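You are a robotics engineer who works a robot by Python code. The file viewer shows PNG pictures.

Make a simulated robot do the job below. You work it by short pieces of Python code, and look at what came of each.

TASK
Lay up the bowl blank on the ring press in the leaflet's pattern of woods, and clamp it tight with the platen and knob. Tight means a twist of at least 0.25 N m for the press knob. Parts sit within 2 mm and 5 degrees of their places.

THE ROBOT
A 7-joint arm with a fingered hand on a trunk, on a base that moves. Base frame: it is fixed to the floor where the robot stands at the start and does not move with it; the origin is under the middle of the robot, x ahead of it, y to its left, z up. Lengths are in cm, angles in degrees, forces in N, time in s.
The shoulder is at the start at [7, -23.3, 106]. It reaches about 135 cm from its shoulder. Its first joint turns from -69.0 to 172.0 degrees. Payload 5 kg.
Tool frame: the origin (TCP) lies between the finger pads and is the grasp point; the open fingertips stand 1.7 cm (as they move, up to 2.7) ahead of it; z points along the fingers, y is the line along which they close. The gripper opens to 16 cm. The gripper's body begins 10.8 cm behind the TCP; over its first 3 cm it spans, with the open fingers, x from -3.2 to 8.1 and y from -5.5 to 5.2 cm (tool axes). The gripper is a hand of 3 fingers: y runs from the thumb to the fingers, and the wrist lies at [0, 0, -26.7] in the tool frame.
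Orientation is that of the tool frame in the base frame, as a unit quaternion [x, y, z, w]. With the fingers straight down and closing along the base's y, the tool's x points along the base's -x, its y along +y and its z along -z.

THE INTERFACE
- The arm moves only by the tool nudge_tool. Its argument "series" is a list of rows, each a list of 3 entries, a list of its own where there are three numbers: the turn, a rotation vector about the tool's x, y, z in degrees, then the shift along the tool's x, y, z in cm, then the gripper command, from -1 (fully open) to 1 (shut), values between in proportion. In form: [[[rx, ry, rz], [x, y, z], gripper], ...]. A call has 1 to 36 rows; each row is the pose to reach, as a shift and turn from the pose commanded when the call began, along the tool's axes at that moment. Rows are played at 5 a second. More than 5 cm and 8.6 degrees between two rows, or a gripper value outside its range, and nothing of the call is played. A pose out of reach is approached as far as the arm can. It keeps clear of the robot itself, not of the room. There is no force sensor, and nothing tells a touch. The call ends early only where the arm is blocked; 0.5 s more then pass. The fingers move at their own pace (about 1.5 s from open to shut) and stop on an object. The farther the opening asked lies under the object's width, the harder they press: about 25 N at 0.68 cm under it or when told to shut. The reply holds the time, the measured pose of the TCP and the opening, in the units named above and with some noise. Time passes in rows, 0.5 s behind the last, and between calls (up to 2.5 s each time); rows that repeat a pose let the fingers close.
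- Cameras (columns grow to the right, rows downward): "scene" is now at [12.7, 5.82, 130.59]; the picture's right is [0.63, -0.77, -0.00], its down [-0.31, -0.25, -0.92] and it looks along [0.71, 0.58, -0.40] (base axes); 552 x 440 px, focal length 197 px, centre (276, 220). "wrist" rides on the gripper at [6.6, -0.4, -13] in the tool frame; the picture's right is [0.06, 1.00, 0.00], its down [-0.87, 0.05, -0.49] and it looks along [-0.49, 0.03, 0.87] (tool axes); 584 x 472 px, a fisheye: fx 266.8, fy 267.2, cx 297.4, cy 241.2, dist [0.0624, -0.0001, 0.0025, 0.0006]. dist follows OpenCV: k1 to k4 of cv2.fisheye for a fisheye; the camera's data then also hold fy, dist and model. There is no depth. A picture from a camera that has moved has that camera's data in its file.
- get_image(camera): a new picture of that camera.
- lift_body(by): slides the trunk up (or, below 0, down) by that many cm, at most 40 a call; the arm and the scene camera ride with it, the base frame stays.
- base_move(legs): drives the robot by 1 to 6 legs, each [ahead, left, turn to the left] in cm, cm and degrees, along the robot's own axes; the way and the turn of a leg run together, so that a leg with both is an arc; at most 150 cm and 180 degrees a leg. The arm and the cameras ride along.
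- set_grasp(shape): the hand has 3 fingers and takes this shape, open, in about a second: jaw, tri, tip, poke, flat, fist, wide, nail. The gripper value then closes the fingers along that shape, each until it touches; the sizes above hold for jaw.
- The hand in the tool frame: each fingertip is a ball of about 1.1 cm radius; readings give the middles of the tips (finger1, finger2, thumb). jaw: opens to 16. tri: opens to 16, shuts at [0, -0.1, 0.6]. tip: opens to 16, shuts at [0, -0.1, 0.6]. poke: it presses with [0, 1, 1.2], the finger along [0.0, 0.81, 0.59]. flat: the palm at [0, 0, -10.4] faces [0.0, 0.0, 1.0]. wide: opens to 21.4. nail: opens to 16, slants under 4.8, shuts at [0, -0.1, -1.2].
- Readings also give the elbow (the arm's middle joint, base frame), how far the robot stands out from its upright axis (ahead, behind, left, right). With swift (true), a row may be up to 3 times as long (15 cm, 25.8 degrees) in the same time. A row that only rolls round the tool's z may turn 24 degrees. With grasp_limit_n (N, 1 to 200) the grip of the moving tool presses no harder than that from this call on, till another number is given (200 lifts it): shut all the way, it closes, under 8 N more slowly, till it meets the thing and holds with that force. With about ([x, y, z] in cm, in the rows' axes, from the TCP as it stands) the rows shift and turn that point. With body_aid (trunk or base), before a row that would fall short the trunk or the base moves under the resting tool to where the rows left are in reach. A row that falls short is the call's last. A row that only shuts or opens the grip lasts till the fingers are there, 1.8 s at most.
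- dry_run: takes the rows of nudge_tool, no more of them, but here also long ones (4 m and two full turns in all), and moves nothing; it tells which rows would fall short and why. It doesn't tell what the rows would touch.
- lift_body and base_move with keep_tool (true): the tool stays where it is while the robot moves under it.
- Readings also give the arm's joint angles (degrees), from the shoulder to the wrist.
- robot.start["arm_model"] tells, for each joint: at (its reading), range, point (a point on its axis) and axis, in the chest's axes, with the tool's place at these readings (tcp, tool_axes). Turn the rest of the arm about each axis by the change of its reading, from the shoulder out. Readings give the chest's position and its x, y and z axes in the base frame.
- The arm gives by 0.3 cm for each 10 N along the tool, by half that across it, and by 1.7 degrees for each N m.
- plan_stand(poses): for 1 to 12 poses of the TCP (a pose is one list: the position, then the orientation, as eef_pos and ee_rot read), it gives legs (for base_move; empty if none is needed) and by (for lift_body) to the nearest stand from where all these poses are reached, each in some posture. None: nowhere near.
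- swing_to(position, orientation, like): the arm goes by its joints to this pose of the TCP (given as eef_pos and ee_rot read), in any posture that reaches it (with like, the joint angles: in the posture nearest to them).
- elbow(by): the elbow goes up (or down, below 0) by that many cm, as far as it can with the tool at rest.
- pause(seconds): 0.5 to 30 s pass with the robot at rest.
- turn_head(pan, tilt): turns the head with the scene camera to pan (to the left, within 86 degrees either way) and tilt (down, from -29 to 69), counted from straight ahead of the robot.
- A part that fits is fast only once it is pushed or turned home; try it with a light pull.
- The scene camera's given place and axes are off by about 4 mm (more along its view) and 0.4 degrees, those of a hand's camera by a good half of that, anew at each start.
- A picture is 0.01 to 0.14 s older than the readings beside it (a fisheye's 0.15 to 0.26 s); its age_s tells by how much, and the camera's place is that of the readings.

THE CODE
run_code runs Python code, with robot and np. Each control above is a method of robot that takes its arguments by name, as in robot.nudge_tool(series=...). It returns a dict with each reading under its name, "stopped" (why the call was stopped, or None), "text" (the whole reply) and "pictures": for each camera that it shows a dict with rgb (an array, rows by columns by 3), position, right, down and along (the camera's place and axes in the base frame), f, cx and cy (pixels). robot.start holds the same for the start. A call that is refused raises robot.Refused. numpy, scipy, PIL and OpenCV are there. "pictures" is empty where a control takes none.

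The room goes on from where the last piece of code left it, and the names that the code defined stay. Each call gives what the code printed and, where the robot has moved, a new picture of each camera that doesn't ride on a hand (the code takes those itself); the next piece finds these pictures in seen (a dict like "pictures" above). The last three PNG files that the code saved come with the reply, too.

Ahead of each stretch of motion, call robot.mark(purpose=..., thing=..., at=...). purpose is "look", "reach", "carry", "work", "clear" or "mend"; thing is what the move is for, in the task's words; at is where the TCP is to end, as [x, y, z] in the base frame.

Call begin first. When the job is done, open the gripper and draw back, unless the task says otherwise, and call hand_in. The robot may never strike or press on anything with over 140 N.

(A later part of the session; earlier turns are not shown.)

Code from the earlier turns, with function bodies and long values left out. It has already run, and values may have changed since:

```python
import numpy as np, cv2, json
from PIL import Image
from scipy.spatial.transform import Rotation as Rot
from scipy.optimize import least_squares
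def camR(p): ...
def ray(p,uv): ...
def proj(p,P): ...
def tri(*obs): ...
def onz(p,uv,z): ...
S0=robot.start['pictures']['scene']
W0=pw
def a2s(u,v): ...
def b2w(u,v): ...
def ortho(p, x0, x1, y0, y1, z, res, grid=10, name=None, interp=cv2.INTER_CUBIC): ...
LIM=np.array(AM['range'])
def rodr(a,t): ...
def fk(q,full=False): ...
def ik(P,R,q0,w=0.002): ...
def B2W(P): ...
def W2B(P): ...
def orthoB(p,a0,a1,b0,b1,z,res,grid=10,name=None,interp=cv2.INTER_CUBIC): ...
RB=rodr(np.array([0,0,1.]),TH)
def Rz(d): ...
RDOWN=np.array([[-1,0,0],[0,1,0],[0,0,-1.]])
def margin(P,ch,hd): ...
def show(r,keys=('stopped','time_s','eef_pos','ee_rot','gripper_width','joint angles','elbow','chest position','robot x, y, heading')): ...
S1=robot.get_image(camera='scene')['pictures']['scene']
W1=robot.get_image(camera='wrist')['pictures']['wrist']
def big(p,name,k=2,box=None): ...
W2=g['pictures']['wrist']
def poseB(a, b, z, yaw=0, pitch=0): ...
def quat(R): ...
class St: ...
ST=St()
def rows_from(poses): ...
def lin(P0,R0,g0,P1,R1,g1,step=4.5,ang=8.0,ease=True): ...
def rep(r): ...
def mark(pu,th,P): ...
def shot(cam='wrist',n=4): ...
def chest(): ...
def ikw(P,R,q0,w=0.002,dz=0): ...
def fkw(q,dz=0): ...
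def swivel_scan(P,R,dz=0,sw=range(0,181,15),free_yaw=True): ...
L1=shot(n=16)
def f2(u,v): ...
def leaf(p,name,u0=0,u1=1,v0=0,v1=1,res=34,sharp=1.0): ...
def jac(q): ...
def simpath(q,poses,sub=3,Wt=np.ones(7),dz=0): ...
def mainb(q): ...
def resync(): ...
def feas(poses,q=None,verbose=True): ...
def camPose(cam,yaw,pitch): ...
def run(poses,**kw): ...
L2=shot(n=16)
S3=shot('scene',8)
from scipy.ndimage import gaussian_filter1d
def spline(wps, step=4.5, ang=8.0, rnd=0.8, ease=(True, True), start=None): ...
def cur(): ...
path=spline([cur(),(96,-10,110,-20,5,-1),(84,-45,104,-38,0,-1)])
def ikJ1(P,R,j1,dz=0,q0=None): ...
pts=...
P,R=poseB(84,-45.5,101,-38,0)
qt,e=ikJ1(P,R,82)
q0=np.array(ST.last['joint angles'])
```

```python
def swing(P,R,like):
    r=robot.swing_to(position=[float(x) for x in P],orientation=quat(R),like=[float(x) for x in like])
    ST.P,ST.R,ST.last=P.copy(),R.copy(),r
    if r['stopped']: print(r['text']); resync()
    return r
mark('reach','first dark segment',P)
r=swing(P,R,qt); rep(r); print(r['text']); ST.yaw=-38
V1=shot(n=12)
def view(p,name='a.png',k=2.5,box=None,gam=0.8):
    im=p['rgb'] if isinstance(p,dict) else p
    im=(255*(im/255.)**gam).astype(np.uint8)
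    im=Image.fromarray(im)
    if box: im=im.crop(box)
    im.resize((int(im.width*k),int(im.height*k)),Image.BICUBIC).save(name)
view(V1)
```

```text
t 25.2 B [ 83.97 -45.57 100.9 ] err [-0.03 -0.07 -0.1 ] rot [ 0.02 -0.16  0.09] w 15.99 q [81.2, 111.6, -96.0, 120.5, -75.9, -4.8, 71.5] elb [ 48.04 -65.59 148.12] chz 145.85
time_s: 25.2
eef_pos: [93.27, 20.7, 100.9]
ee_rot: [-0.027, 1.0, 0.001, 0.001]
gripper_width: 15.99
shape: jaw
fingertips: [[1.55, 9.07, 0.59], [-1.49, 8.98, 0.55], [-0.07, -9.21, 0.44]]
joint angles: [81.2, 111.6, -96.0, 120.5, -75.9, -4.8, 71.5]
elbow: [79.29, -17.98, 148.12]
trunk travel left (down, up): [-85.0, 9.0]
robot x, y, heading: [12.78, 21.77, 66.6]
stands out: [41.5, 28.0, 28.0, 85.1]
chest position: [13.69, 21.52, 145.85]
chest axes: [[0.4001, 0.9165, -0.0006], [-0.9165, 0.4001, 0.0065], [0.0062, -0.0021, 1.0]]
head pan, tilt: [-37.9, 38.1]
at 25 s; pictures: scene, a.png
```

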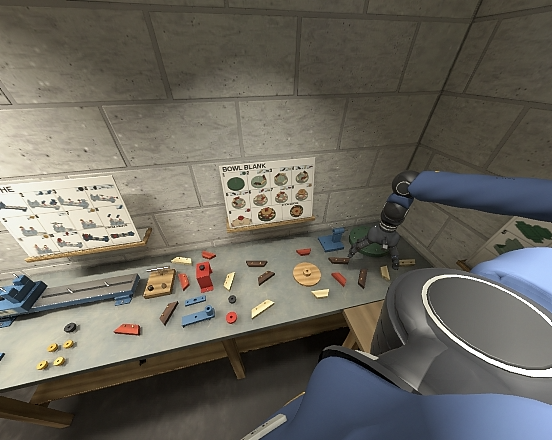

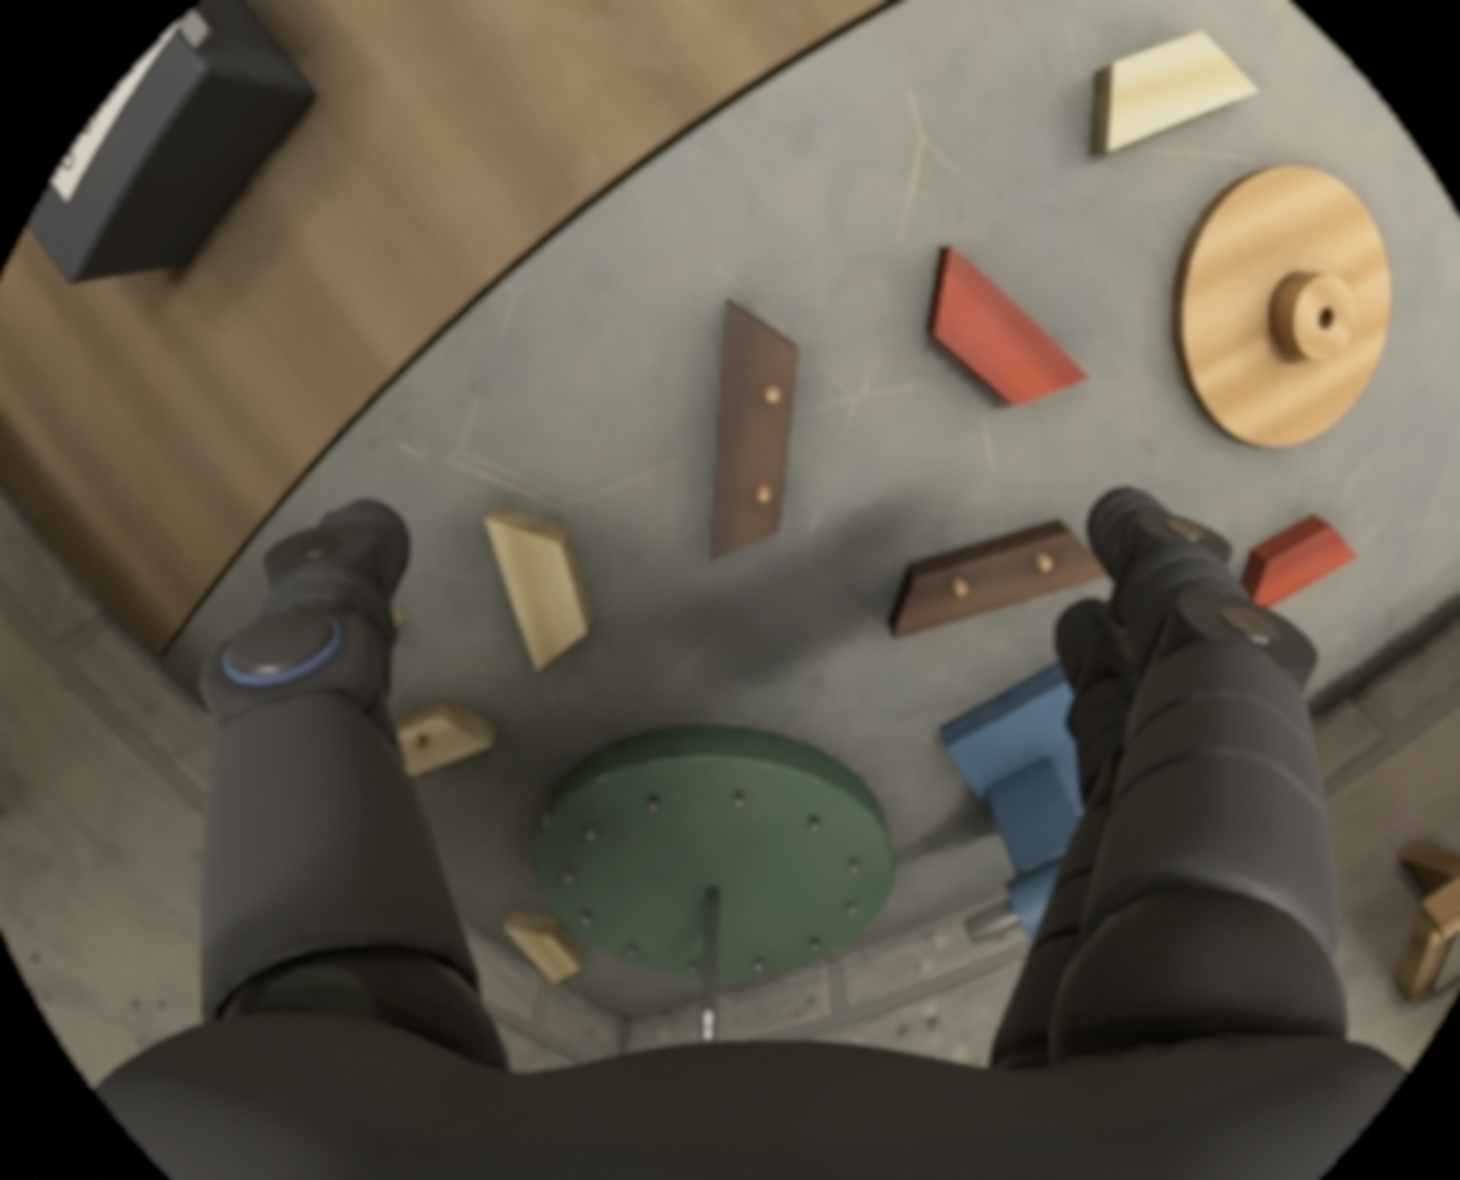

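```python
def g25(u,v): return (u/2.5-0.3,v/2.5-0.3)
orthoB(V1,72,122,-85,-10,87.5,19,grid=5,name='a.png')
view(W0,'b.png',k=7,box=(170,230,430,410))
view(V1,'c.png',k=7,box=(190,280,390,430),gam=0.6)
```

```text
at 25 s; pictures: a.png, b.png, c.png
```

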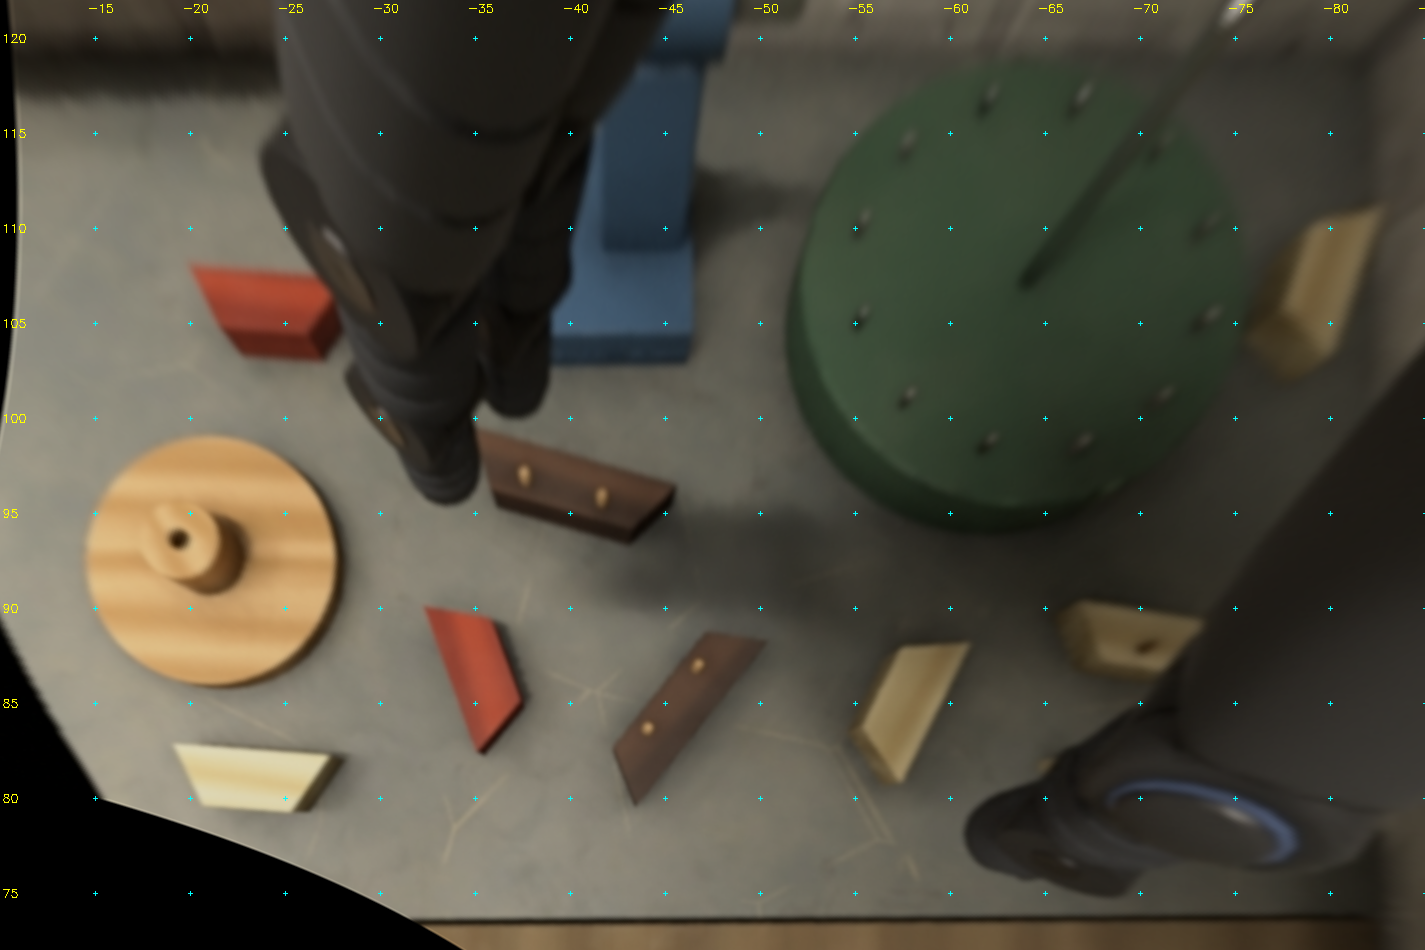

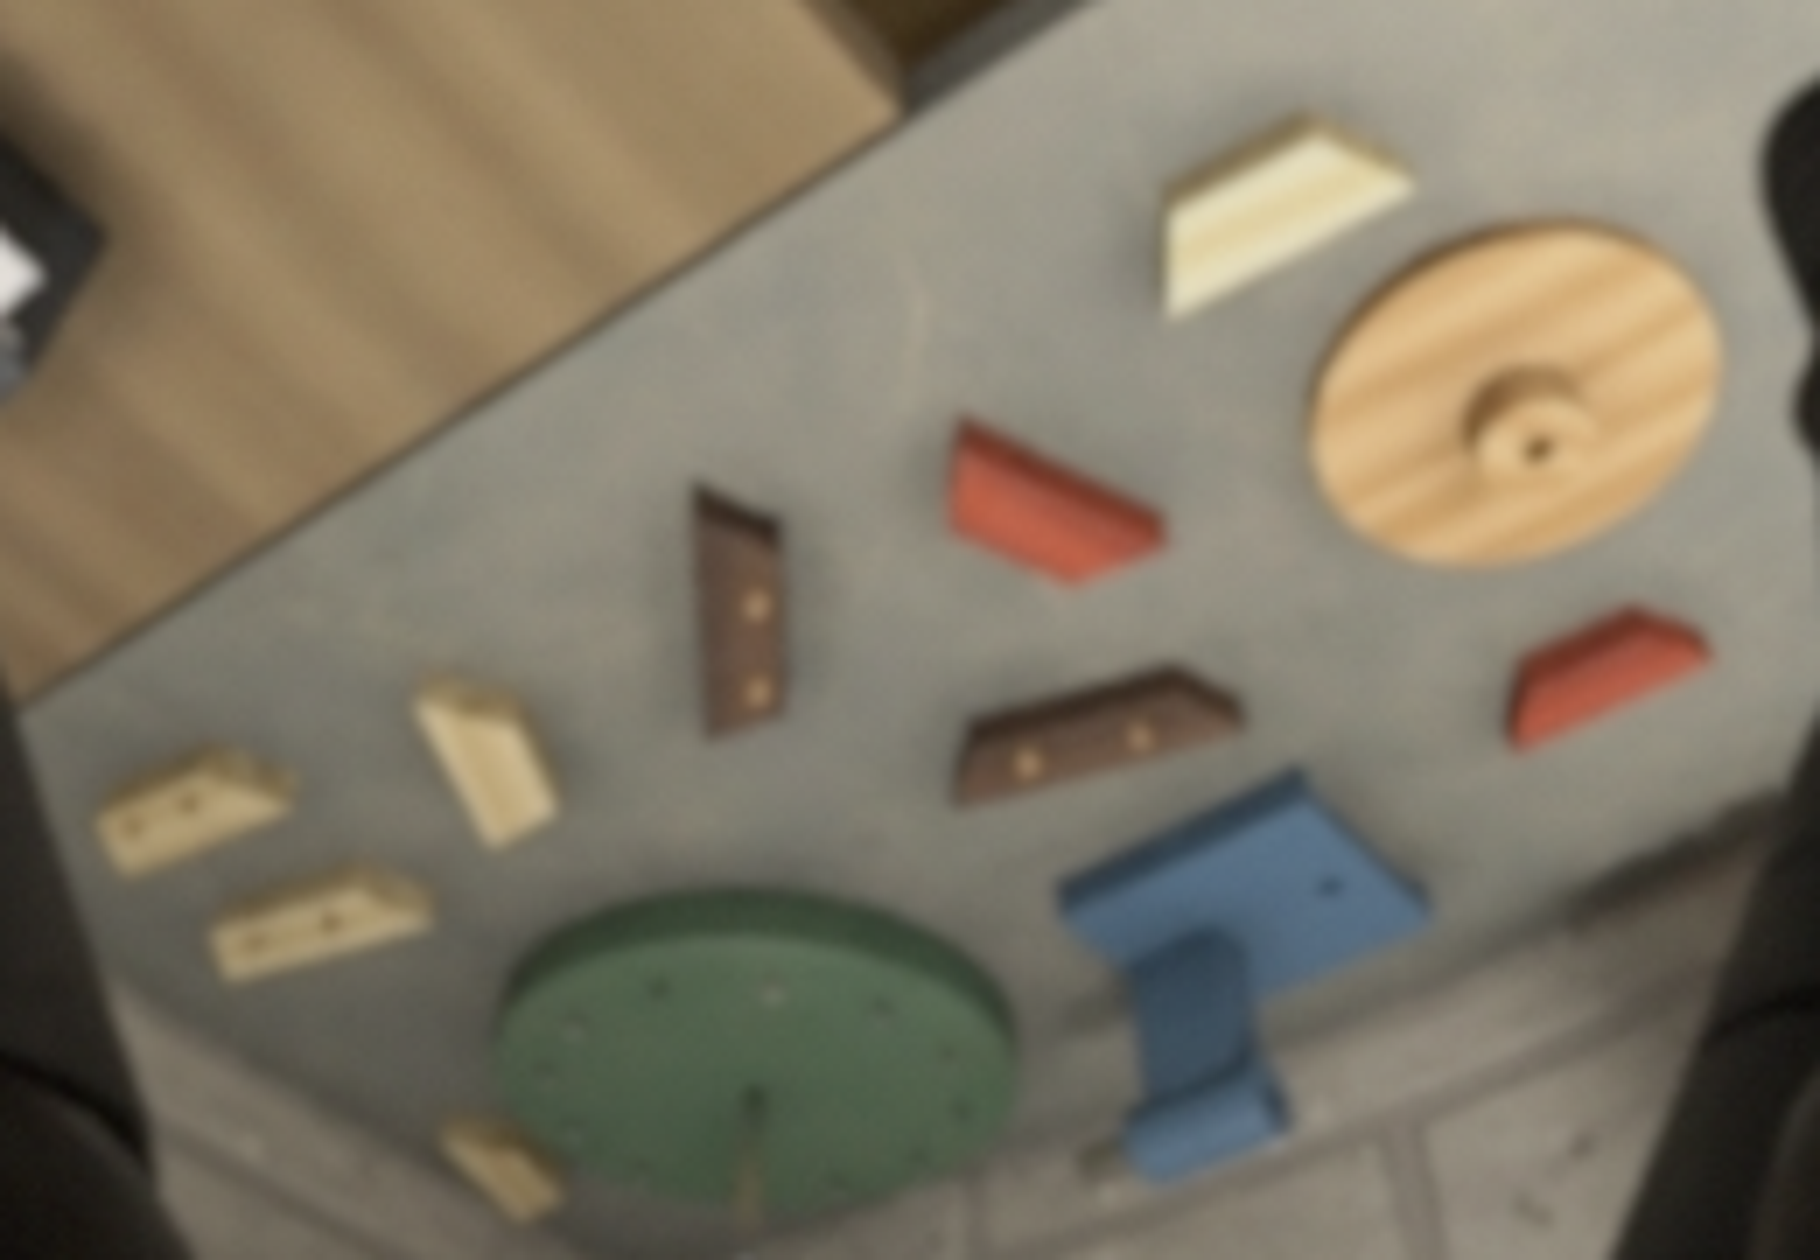

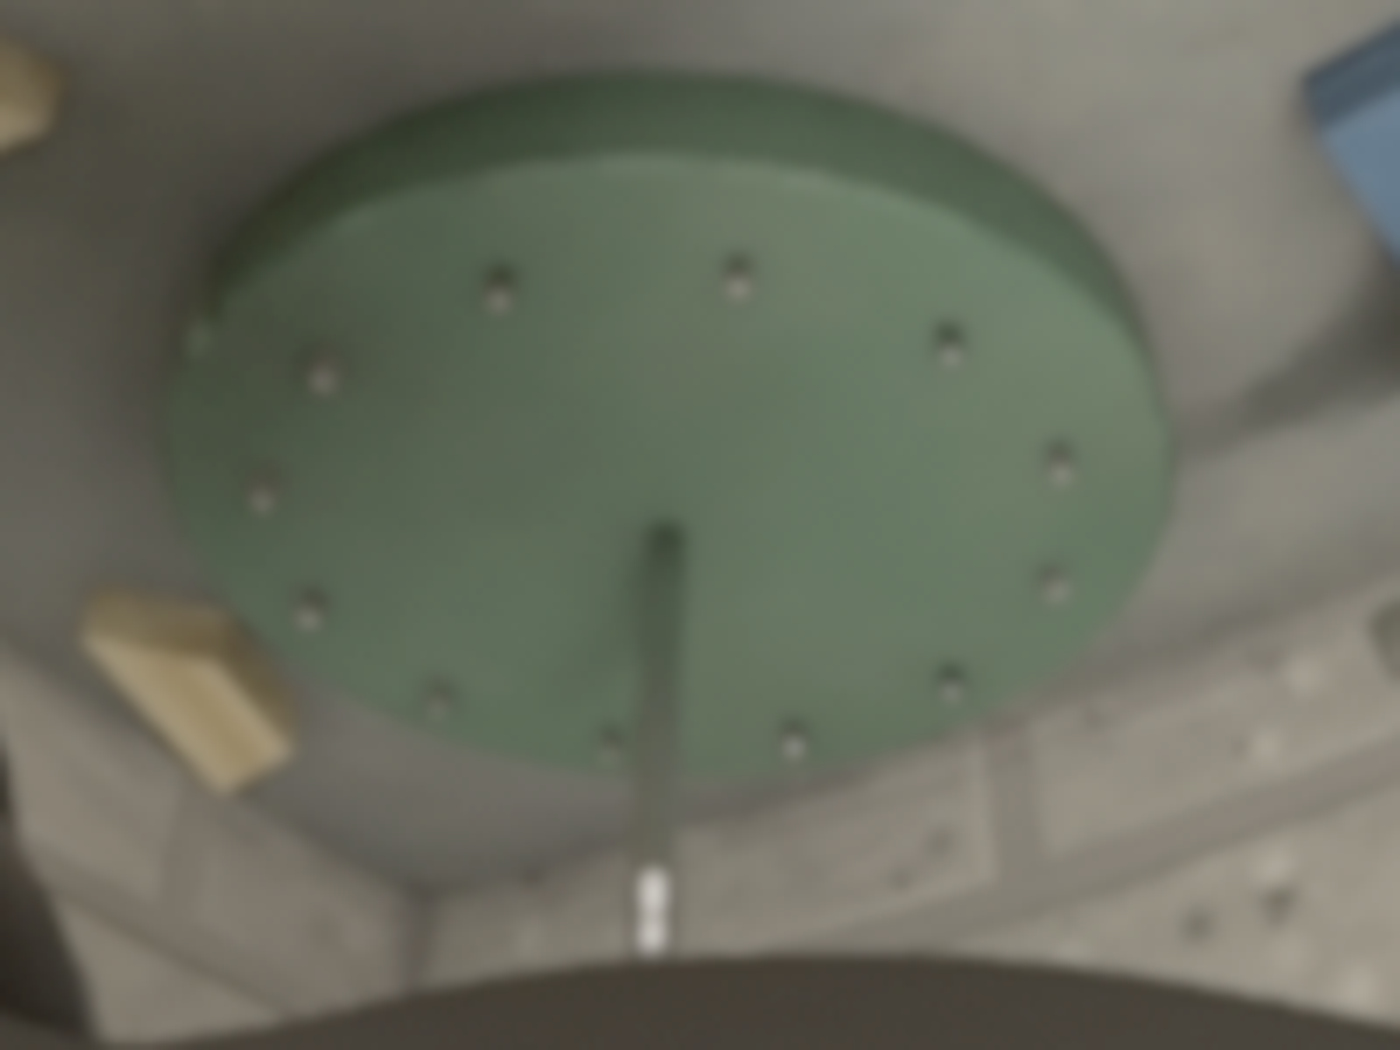

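```python
from scipy.ndimage import map_coordinates
def toB(p):
    q=dict(p); q['position']=W2B(p['position'])
    for k in ('right','down','along'): q[k]=W2B(p[k])
    U,_,Vt=np.linalg.svd(camR(q)); M=U@Vt; q['right'],q['down'],q['along']=M[:,0],M[:,1],M[:,2]
    q['fl']=p['rgb'].astype(np.float32)
    return q
T30=np.tan(np.radians(30))
def seg_verts(Lo,w,h):
    # local: origin at the middle of the bottom face's centre line, +u = outward, +v along, +z up
    Li=Lo-2*w*T30
    b=np.array([[w/2,-Lo/2,0],[w/2,Lo/2,0],[-w/2,Li/2,0],[-w/2,-Li/2,0]])
    return np.vstack([b,b+[0,0,h]])
def seg_edges(V,cam,n=10,trim=0.12):
    # V: 8 vertices in the camera's frame of reference; returns list of (i,j,kind)
    C=V.mean(0); out=[]; vis=[]
    for i in range(4):
        j=(i+1)%4; nrm=np.cross(V[j]-V[i],V[i+4]-V[i]); 
        if nrm@(V[i]-C)<0: nrm=-nrm
        vis.append(nrm@(np.array(cam['position'])-V[i])>0)
    uv=proj(cam,V)
    for i in range(4):
        j=(i+1)%4
        if vis[i]:
            mt=proj(cam,(V[i+4]+V[j+4])/2); mb=proj(cam,(V[i]+V[j])/2); t=uv[j+4]-uv[i+4]; t/=np.linalg.norm(t)
            wd=abs((mt-mb)@np.array([-t[1],t[0]]))
            if wd>4.5: out+= [(i+4,j+4),(i,j)]
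            elif wd<1.0: out.append((i+4,j+4))
        else: out.append((i+4,j+4))
        if vis[i]!=vis[i-1] and np.linalg.norm(uv[i]-uv[i+4])>8: out.append((i,i+4))
    return out
def edge_search(cam,X,Tn,rng=3.0,ming=3.0):
    uv=proj(cam,X); t=proj(cam,X+Tn*0.02)-uv; t/=np.linalg.norm(t,axis=1)[:,None]+1e-12; nr=np.c_[-t[:,1],t[:,0]]
    s_=np.arange(-rng-1,rng+1.01,0.25); prof=0
    for o in (-1,0,1):
        pt=uv[:,None,:]+nr[:,None,:]*s_[None,:,None]+t[:,None,:]*o
        prof=prof+np.stack([map_coordinates(cam['fl'][...,c],[pt[...,1],pt[...,0]],order=1,mode='nearest') for c in range(3)],-1)/3
    g=np.linalg.norm(gaussian_filter1d(prof,2.2,axis=1,order=1,mode='nearest'),axis=2)*4
    gi=g[:,4:-4]; k=gi.argmax(1)+4; I=np.arange(len(X))
    a,b,c=g[I,k-1],g[I,k],g[I,k+1]; ok=(b>a)&(b>=c)&(b>ming)
    d=s_[k]+0.25*np.where(ok,0.5*(a-c)/(a-2*b+c-1e-9),0)
    H,Wd=cam['fl'].shape[:2]; ok&=(uv[:,0]>3)&(uv[:,0]<Wd-4)&(uv[:,1]>3)&(uv[:,1]<H-4)
    if 'mask' in cam: ok&=~cam['mask'][np.clip(uv[:,1].round().astype(int),0,H-1),np.clip(uv[:,0].round().astype(int),0,Wd-1)]
    return uv+nr*d[:,None],nr,ok,b
def seg_world(x,dims):
    return seg_verts(*dims)@Rz(x[3]).T+np.array(x[:3])
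def samples(V,E,cam,sp=3.0):
    out=[]
    for i,j in E:
        L=np.linalg.norm(proj(cam,V[i])-proj(cam,V[j])); m=min(0.35,3/L); n=max(2,int(L/sp))
        out+=[(i,j,t) for t in np.linspace(m,1-m,n)]
    a=np.array(out); return a[:,0].astype(int),a[:,1].astype(int),a[:,2:3]
def fit_seg(cams,x0,free,rngs=(5,3,2,1.5),Vf=None,prior=None):
    # x = a,b,zbottom,outward angle,Lo,w,h
    Vf=Vf or (lambda x: seg_world(x[:4],x[4:7]))
    x=np.array(x0,float)
    for rg in rngs:
        V=Vf(x); obs=[]
        for c in cams:
            I,J,t=samples(V,seg_edges(V,c),c); m,nr,ok,g=edge_search(c,V[I]*(1-t)+V[J]*t,V[J]-V[I],rg)
            obs.append((c,I[ok],J[ok],t[ok],m[ok],nr[ok],np.minimum(1,g[ok]/10)))
        def f(y):
            xx=x.copy(); xx[free]=y; V=Vf(xx)
            r=[((proj(c,V[I]*(1-t)+V[J]*t)-m)*nr).sum(1)*w for c,I,J,t,m,nr,w in obs]
            if prior is not None: r.append(prior(xx))
            return np.concatenate(r)
        rr=least_squares(f,x[free],loss='cauchy',f_scale=0.25*rg); x[free]=rr.x
    return x,float(np.sqrt(np.mean(rr.fun**2))),obs
def draw(cam,lines,name,box=None,k=6,pts=None,gam=0.7,pad=25):
    uvs=[proj(cam,np.array(L)) for L in lines]
    if box is None:
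        A=np.vstack(uvs); box=(int(max(0,A[:,0].min()-pad)),int(max(0,A[:,1].min()-pad)),int(min(cam['rgb'].shape[1],A[:,0].max()+pad)),int(min(cam['rgb'].shape[0],A[:,1].max()+pad)))
    if k is None: k=max(2,int(min(1300/(box[2]-box[0]),1000/(box[3]-box[1]))))
    im=(255*(cam['rgb'][box[1]:box[3],box[0]:box[2]]/255.)**gam).astype(np.uint8); im=cv2.resize(im,None,fx=k,fy=k,interpolation=cv2.INTER_CUBIC)
    tf=lambda uv:((uv-np.array(box[:2])+0.5)*k-0.5)
    for uv in uvs: cv2.polylines(im,[np.round(tf(uv)*16).astype(np.int32)],False,(0,255,255),1,cv2.LINE_AA,4)
    if pts is not None:
        for u in tf(np.array(pts)): cv2.circle(im,tuple(np.round(u*16).astype(int)),24,(255,0,255),-1,cv2.LINE_AA,4)
    if name: Image.fromarray(im).save(name)
    return im
def seglines(V,cam): return [np.linspace(V[i],V[j],10) for i,j in seg_edges(V,cam)]
V1b=toB(V1); W0b=toB(W0); W1b=toB(W1); W2b=toB(W2); L1b=toB(L1); L2b=toB(L2)
S0b=toB(S0);S1b=toB(S1);S3b=toB(S3)
c7=lambda u,v:(170+u/7-0.43,230+v/7-0.43)
for n,a,b in [('dow1',(773,395),(757,604)),('dow2',(764,494),(757,692)),('dow3',(961,588),(1027,764)),('dow4',(1045,563),(1139,737)),('hole',(1326,317),(1535,448)),('rod',(713,891),(757,1100)),('redc',(1012,404),(1075,588)),('crc',(1257,90),(1417,187))]:
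    print(n,tri((V1b,g25(*a)),(W0b,c7(*b))))
x,e,obs=fit_seg([V1b,W0b],[84.8,-45.7,85.6,-128,11,2.9,1.8],list(range(7))); print(x,e)
draw(V1b,seglines(seg_world(x[:4],x[4:]),V1b),'a.png',pts=obs[0][4]); draw(W0b,seglines(seg_world(x[:4],x[4:]),W0b),'b.png',pts=obs[1][4],k=10);
```

```text
dow1 (array([ 83.84, -44.11,  86.91]), [0.1, 0.0])
dow2 (array([ 87.13, -46.81,  87.03]), [0.5, 0.2])
dow3 (array([ 96.12, -41.65,  87.01]), [0.9, 0.4])
dow4 (array([ 97.15, -37.56,  87.24]), [0.7, 0.3])
hole (array([ 93.11, -20.01,  88.11]), [1.3, 0.7])
rod (array([106.72, -63.49,  88.16]), [0.5, 0.3])
redc (array([ 89.89, -35.55,  86.49]), [1.1, 0.5])
crc (array([ 82.91, -18.54,  86.73]), [0.4, 0.2])
[  85.42  -46.21   84.59 -128.64   11.32    3.17    1.41] 0.2294549795927708
at 25 s; pictures: a.png, b.png
```

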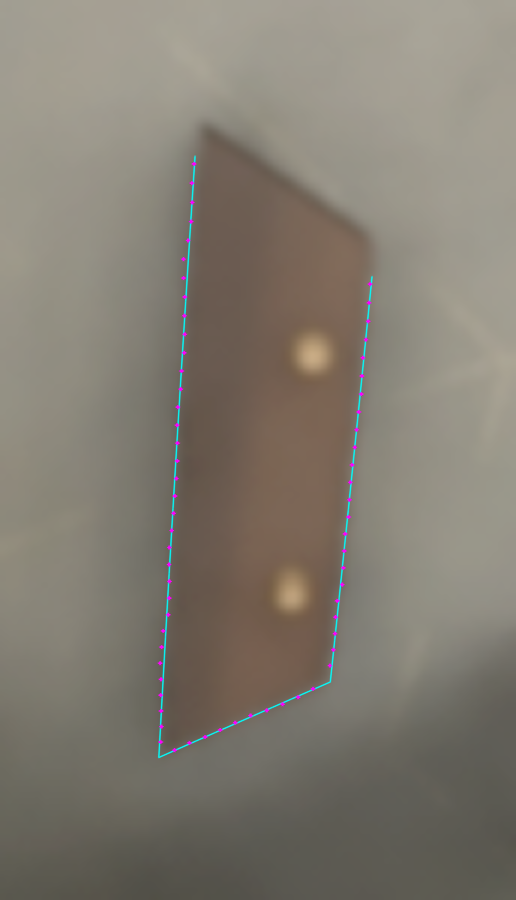

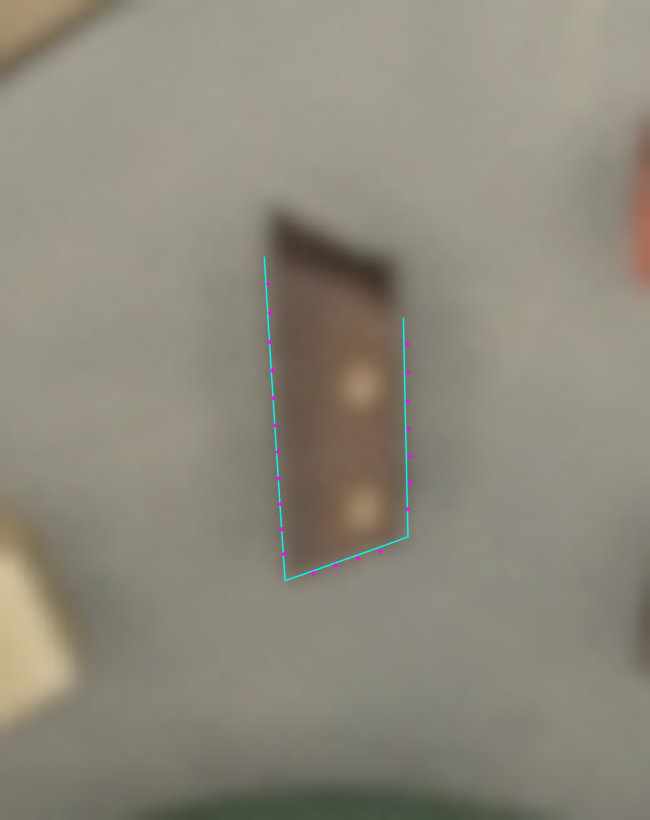

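```python
def toolcam(p,r):
    Rm=Rot.from_quat(r['ee_rot']).as_matrix(); return Rm.T@(p['position']-np.array(r['eef_pos'])),Rm.T@camR(p)
print(toolcam(V1,ST.last)); print(toolcam(W0,robot.start))
RCT=Rot.from_matrix(np.array([toolcam(V1,ST.last)[1],toolcam(W0,robot.start)[1]])).mean().as_matrix(); CT=(toolcam(V1,ST.last)[0]+toolcam(W0,robot.start)[0])/2
np.set_printoptions(precision=4); print(RCT,CT); np.set_printoptions(precision=2)
def inTool(p):
    q=dict(p); q['position']=CT.copy(); q['right'],q['down'],q['along']=RCT[:,0],RCT[:,1],RCT[:,2]; q['fl']=p['rgb'].astype(np.float32); return q
def sph(c,cam,r):
    d=np.array(c)-cam['position']; L=np.linalg.norm(d); d/=L; u=np.cross(d,[1,0,0.]); u/=np.linalg.norm(u); v=np.cross(d,u)
    t=np.linspace(0,2*np.pi,60); rr=r*np.sqrt(1-(r/L)**2)
    return np.array(c)-d*r*r/L+rr*(np.cos(t)[:,None]*u+np.sin(t)[:,None]*v)
q=inTool(L1); tips=ST.last['fingertips']
i1=draw(q,[sph(tips[2],q,1.1)],None,box=(100,180,180,260),k=9,gam=.5); i2=draw(q,[sph(t,q,1.1) for t in tips[:2]],None,box=(410,185,490,265),k=9,gam=.5)
Image.fromarray(np.hstack([i1,i2])).save('a.png')
```

```text
(array([  6.49,  -0.47, -13.06]), array([[ 0.06, -0.87, -0.49],
       [ 1.  ,  0.05,  0.03],
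       [-0.  , -0.49,  0.87]]))
(array([  6.52,  -0.41, -12.87]), array([[ 0.06, -0.87, -0.49],
       [ 1.  ,  0.05,  0.03],
       [-0.  , -0.49,  0.87]]))
[[ 0.0617 -0.8691 -0.4907]
 [ 0.9981  0.0535  0.0307]
 [-0.0005 -0.4917  0.8708]] [  6.5027  -0.4419 -12.9656]
at 25 s; pictures: a.png
```

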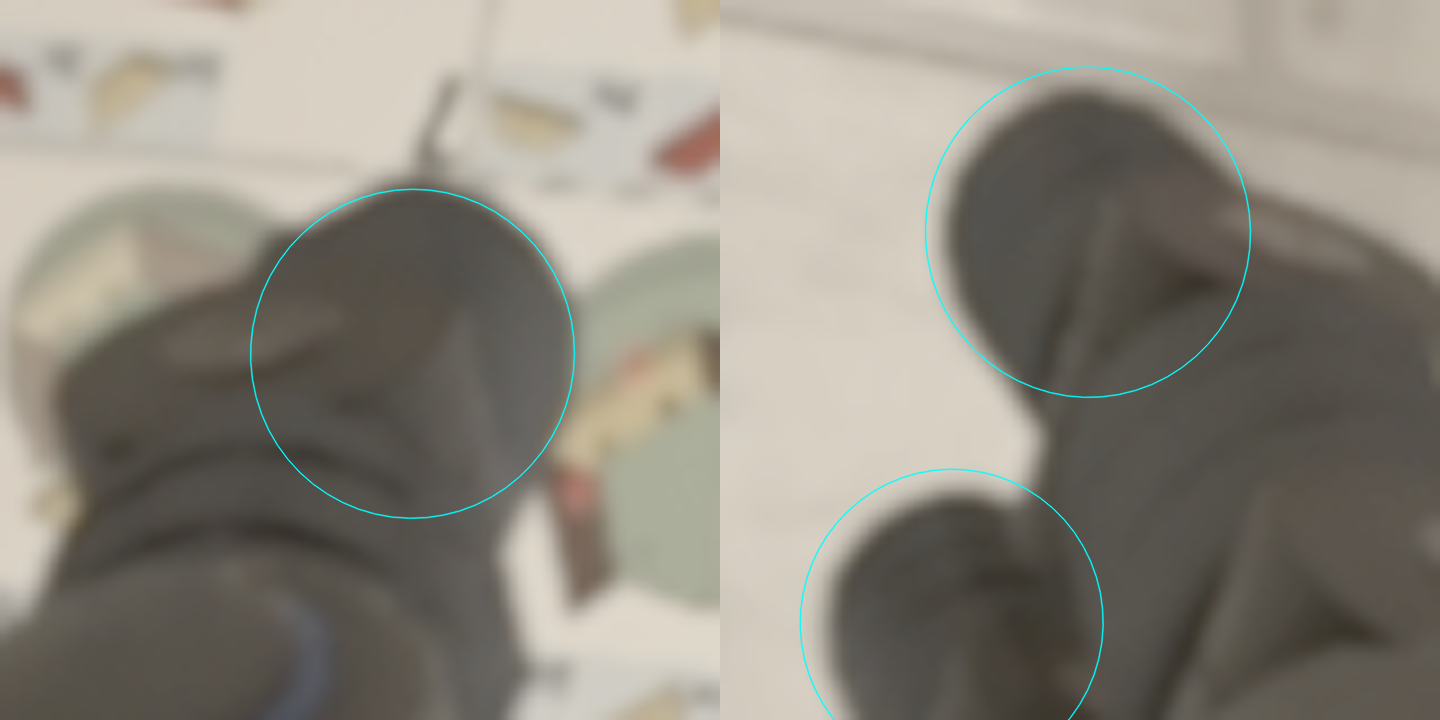

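```python
np.set_printoptions(precision=4)
for n,p in [('W0',W0),('W1',W1),('W2',W2),('L1',L1),('L2',L2),('V1',V1)]: print(n,p['position'],p['along'],p['right'])
for p in (L2,V1): print(p['cmdR'].T@(p['position']-p['cmdP']), np.degrees(Rot.from_matrix(RCT.T@p['cmdR'].T@camR(p)).as_rotvec()))
np.set_printoptions(precision=2)
def seg_edges(V,cam):
    C=V.mean(0); out=[]; vis=[]
    for i in range(4):
        j=(i+1)%4; nrm=np.cross(V[j]-V[i],V[i+4]-V[i]); 
        if nrm@(V[i]-C)<0: nrm=-nrm
        vis.append(nrm@(np.array(cam['position'])-V[i])>0)
    uv=proj(cam,V)
    for i in range(4):
        j=(i+1)%4
        if vis[i]:
            mt=proj(cam,(V[i+4]+V[j+4])/2); mb=proj(cam,(V[i]+V[j])/2); t=uv[j+4]-uv[i+4]; t/=np.linalg.norm(t)
            wd=abs((mt-mb)@np.array([-t[1],t[0]]))
            if wd>4.5: out+= [(i+4,j+4),(i,j)]
            else: out.append((i,j))
        else: out.append((i+4,j+4))
        if vis[i]!=vis[i-1] and np.linalg.norm(uv[i]-uv[i+4])>8: out.append((i,i+4))
    return out
for n,x0 in [('dL1',[85.2,-46.1,84.9,-128.6,11.2,3.1,1.6]),('dL2',[96.6,-39.9,84.9,-15,11.2,3.1,1.6]),('rS1',[87.2,-35,84.9,112,8.2,3.1,1.6]),('cS1',[81.3,-22.6,84.9,-4,8.2,3.1,1.6]),('cS2',[85,-58.2,84.9,-117,8.2,3.1,1.6])]:
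    x,e,obs=fit_seg([V1b,W0b],x0,list(range(7))); print(n,x,x[2]+x[6],e)
# press
def circ(c,r,z,t): return np.c_[c[0]+r*np.cos(t),c[1]+r*np.sin(t),np.full(len(t),z)]
def fit_press(cams,x0,free,rngs=(5,3,2,1.5),n=120):
    # a,b,ztop,R,zbottom
    x=np.array(x0,float); t=np.linspace(0,2*np.pi,n,endpoint=False); Tn=np.c_[-np.sin(t),np.cos(t),0*t]
    for rg in rngs:
        obs=[]
        for c in cams:
            for zi in (2,4):
                X=circ(x,x[3],x[zi],t); facing=((c['position'][:2]-X[:,:2])*np.c_[np.cos(t),np.sin(t)]).sum(1)
                wd=np.abs(np.einsum('ij,ij->i',proj(c,circ(x,x[3],x[2],t))-proj(c,circ(x,x[3],x[4],t)),edge_search(c,X,Tn,rg)[1]))
                sel=((facing>0)&(wd>5))|((facing<0)&(zi==2))
                m,nr,ok,g=edge_search(c,X,Tn,rg,1.5); ok&=sel; obs.append((c,zi,t[ok],m[ok],nr[ok],np.minimum(1,g[ok]/6)))
        def f(y):
            xx=x.copy(); xx[free]=y
            return np.concatenate([((proj(c,circ(xx,xx[3],xx[zi],tt))-m)*nr).sum(1)*w for c,zi,tt,m,nr,w in obs])
        rr=least_squares(f,x[free],loss='cauchy',f_scale=.25*rg); x[free]=rr.x
    return x,float(np.sqrt(np.mean(rr.fun**2))),obs
xp,e,obs=fit_press([V1b,W0b],[106.7,-63.5,87.7,11.5,85],[0,1,2,3,4]); print(xp,e)
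tt=np.linspace(0,2*np.pi,100)
draw(V1b,[circ(xp,xp[3],xp[2],tt),circ(xp,xp[3],xp[4],tt)],'a.png',pts=np.vstack([obs[0][3],obs[1][3]]));
c7v=lambda u,v:(190+u/7-0.43,280+v/7-0.43)
pins=[(738,285),(950,352),(1060,472),(1055,587),(952,690),(794,745),(610,745),(440,700),(310,616),(263,497),(323,378),(499,297)]
PP=onz(V1b,[c7v(*p) for p in pins],xp[2]+0.5); d=PP[:,:2]-PP[:,:2].mean(0); print(PP.mean(0),np.hypot(*d.T),np.degrees(np.arctan2(d[:,1],d[:,0]))%30)
```

```text
W0 [ 47.09  23.47 131.29] [ 0.4899  0.0308 -0.8713] [-0.0622  0.998   0.0003]
W1 [ 10.19  74.24 131.36] [ 0.1649  0.4621 -0.8714] [-0.9399  0.3414  0.0033]
W2 [ 10.23  74.41 171.39] [ 0.1669  0.4616 -0.8712] [-0.94    0.3412  0.0007]
L1 [ 55.06  61.65 133.93] [ 0.6733  0.713  -0.1957] [-0.7359  0.6717 -0.0848]
L2 [ 72.48  61.24 134.94] [ 0.8411  0.5022 -0.2009] [-0.5206  0.8524 -0.0491]
V1 [ 86.79  19.85 113.95] [ 0.4891  0.0588 -0.8702] [-0.115   0.9934  0.0025]
[  6.6779  -0.7508 -12.9982] [-0.0074  0.0409 -0.1768]
[  6.4956  -0.5805 -12.95  ] [-0.0647  0.1349  0.0001]
dL1 [  85.15  -46.     84.97 -128.66   11.89    3.15    1.14] 86.10707508510355 0.21232320483236172
dL2 [ 97.57 -39.79  84.56 -15.93  11.76   3.12   1.57] 86.12886567532709 0.28985227695763593
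rS1 [ 87.31 -34.74  84.92 109.78   7.96   3.09   1.67] 86.59054048809746 0.29510118674585245
cS1 [ 81.1  -22.46  86.51  -4.41   8.49   3.24   0.14] 86.6497261945903 0.22771213695875897
cS2 [  85.21  -59.16   82.61 -116.4     8.74    2.03    3.59] 86.20879179229743 0.4490443913422979
[107.52 -64.26  87.04  11.92  84.42] 0.4508359152154643
[107.83 -64.47  87.54] [9.35 9.39 9.38 9.43 9.45 9.42 9.12 9.18 9.47 9.42 9.39 9.3 ] [14.86 14.67 13.66 15.59 14.54 14.94 14.42 14.07 15.09 15.18 15.44 15.19]
at 25 s; pictures: a.png
```

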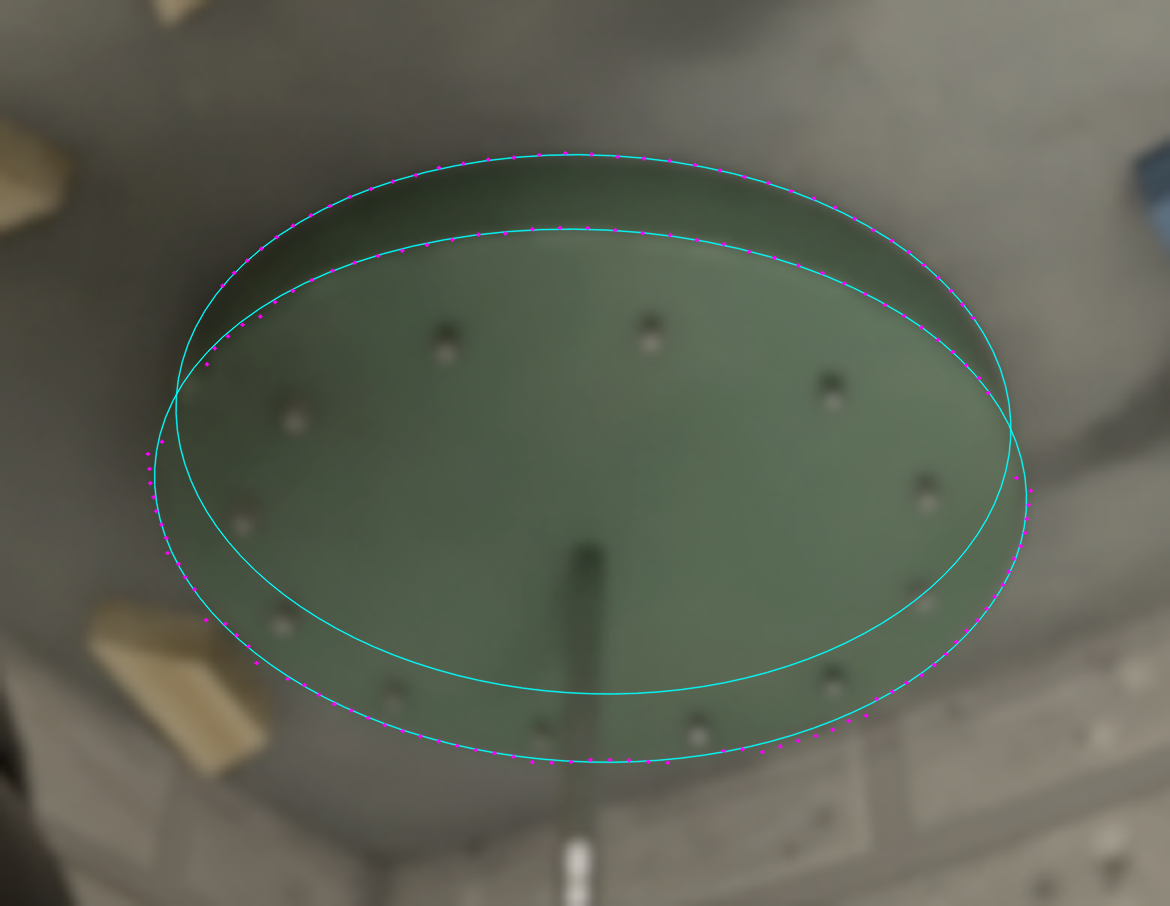

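```python
S4=shot('scene',8); S4b=toB(S4)
view(S4,'a.png',k=8,box=(310,140,470,290),gam=.7)
view(S0,'b.png',k=8,box=(300,130,470,270),gam=.7)
view(S3,'c.png',k=8,box=(270,140,430,290),gam=.7)
```

```text
at 25 s; pictures: a.png, b.png, c.png
```

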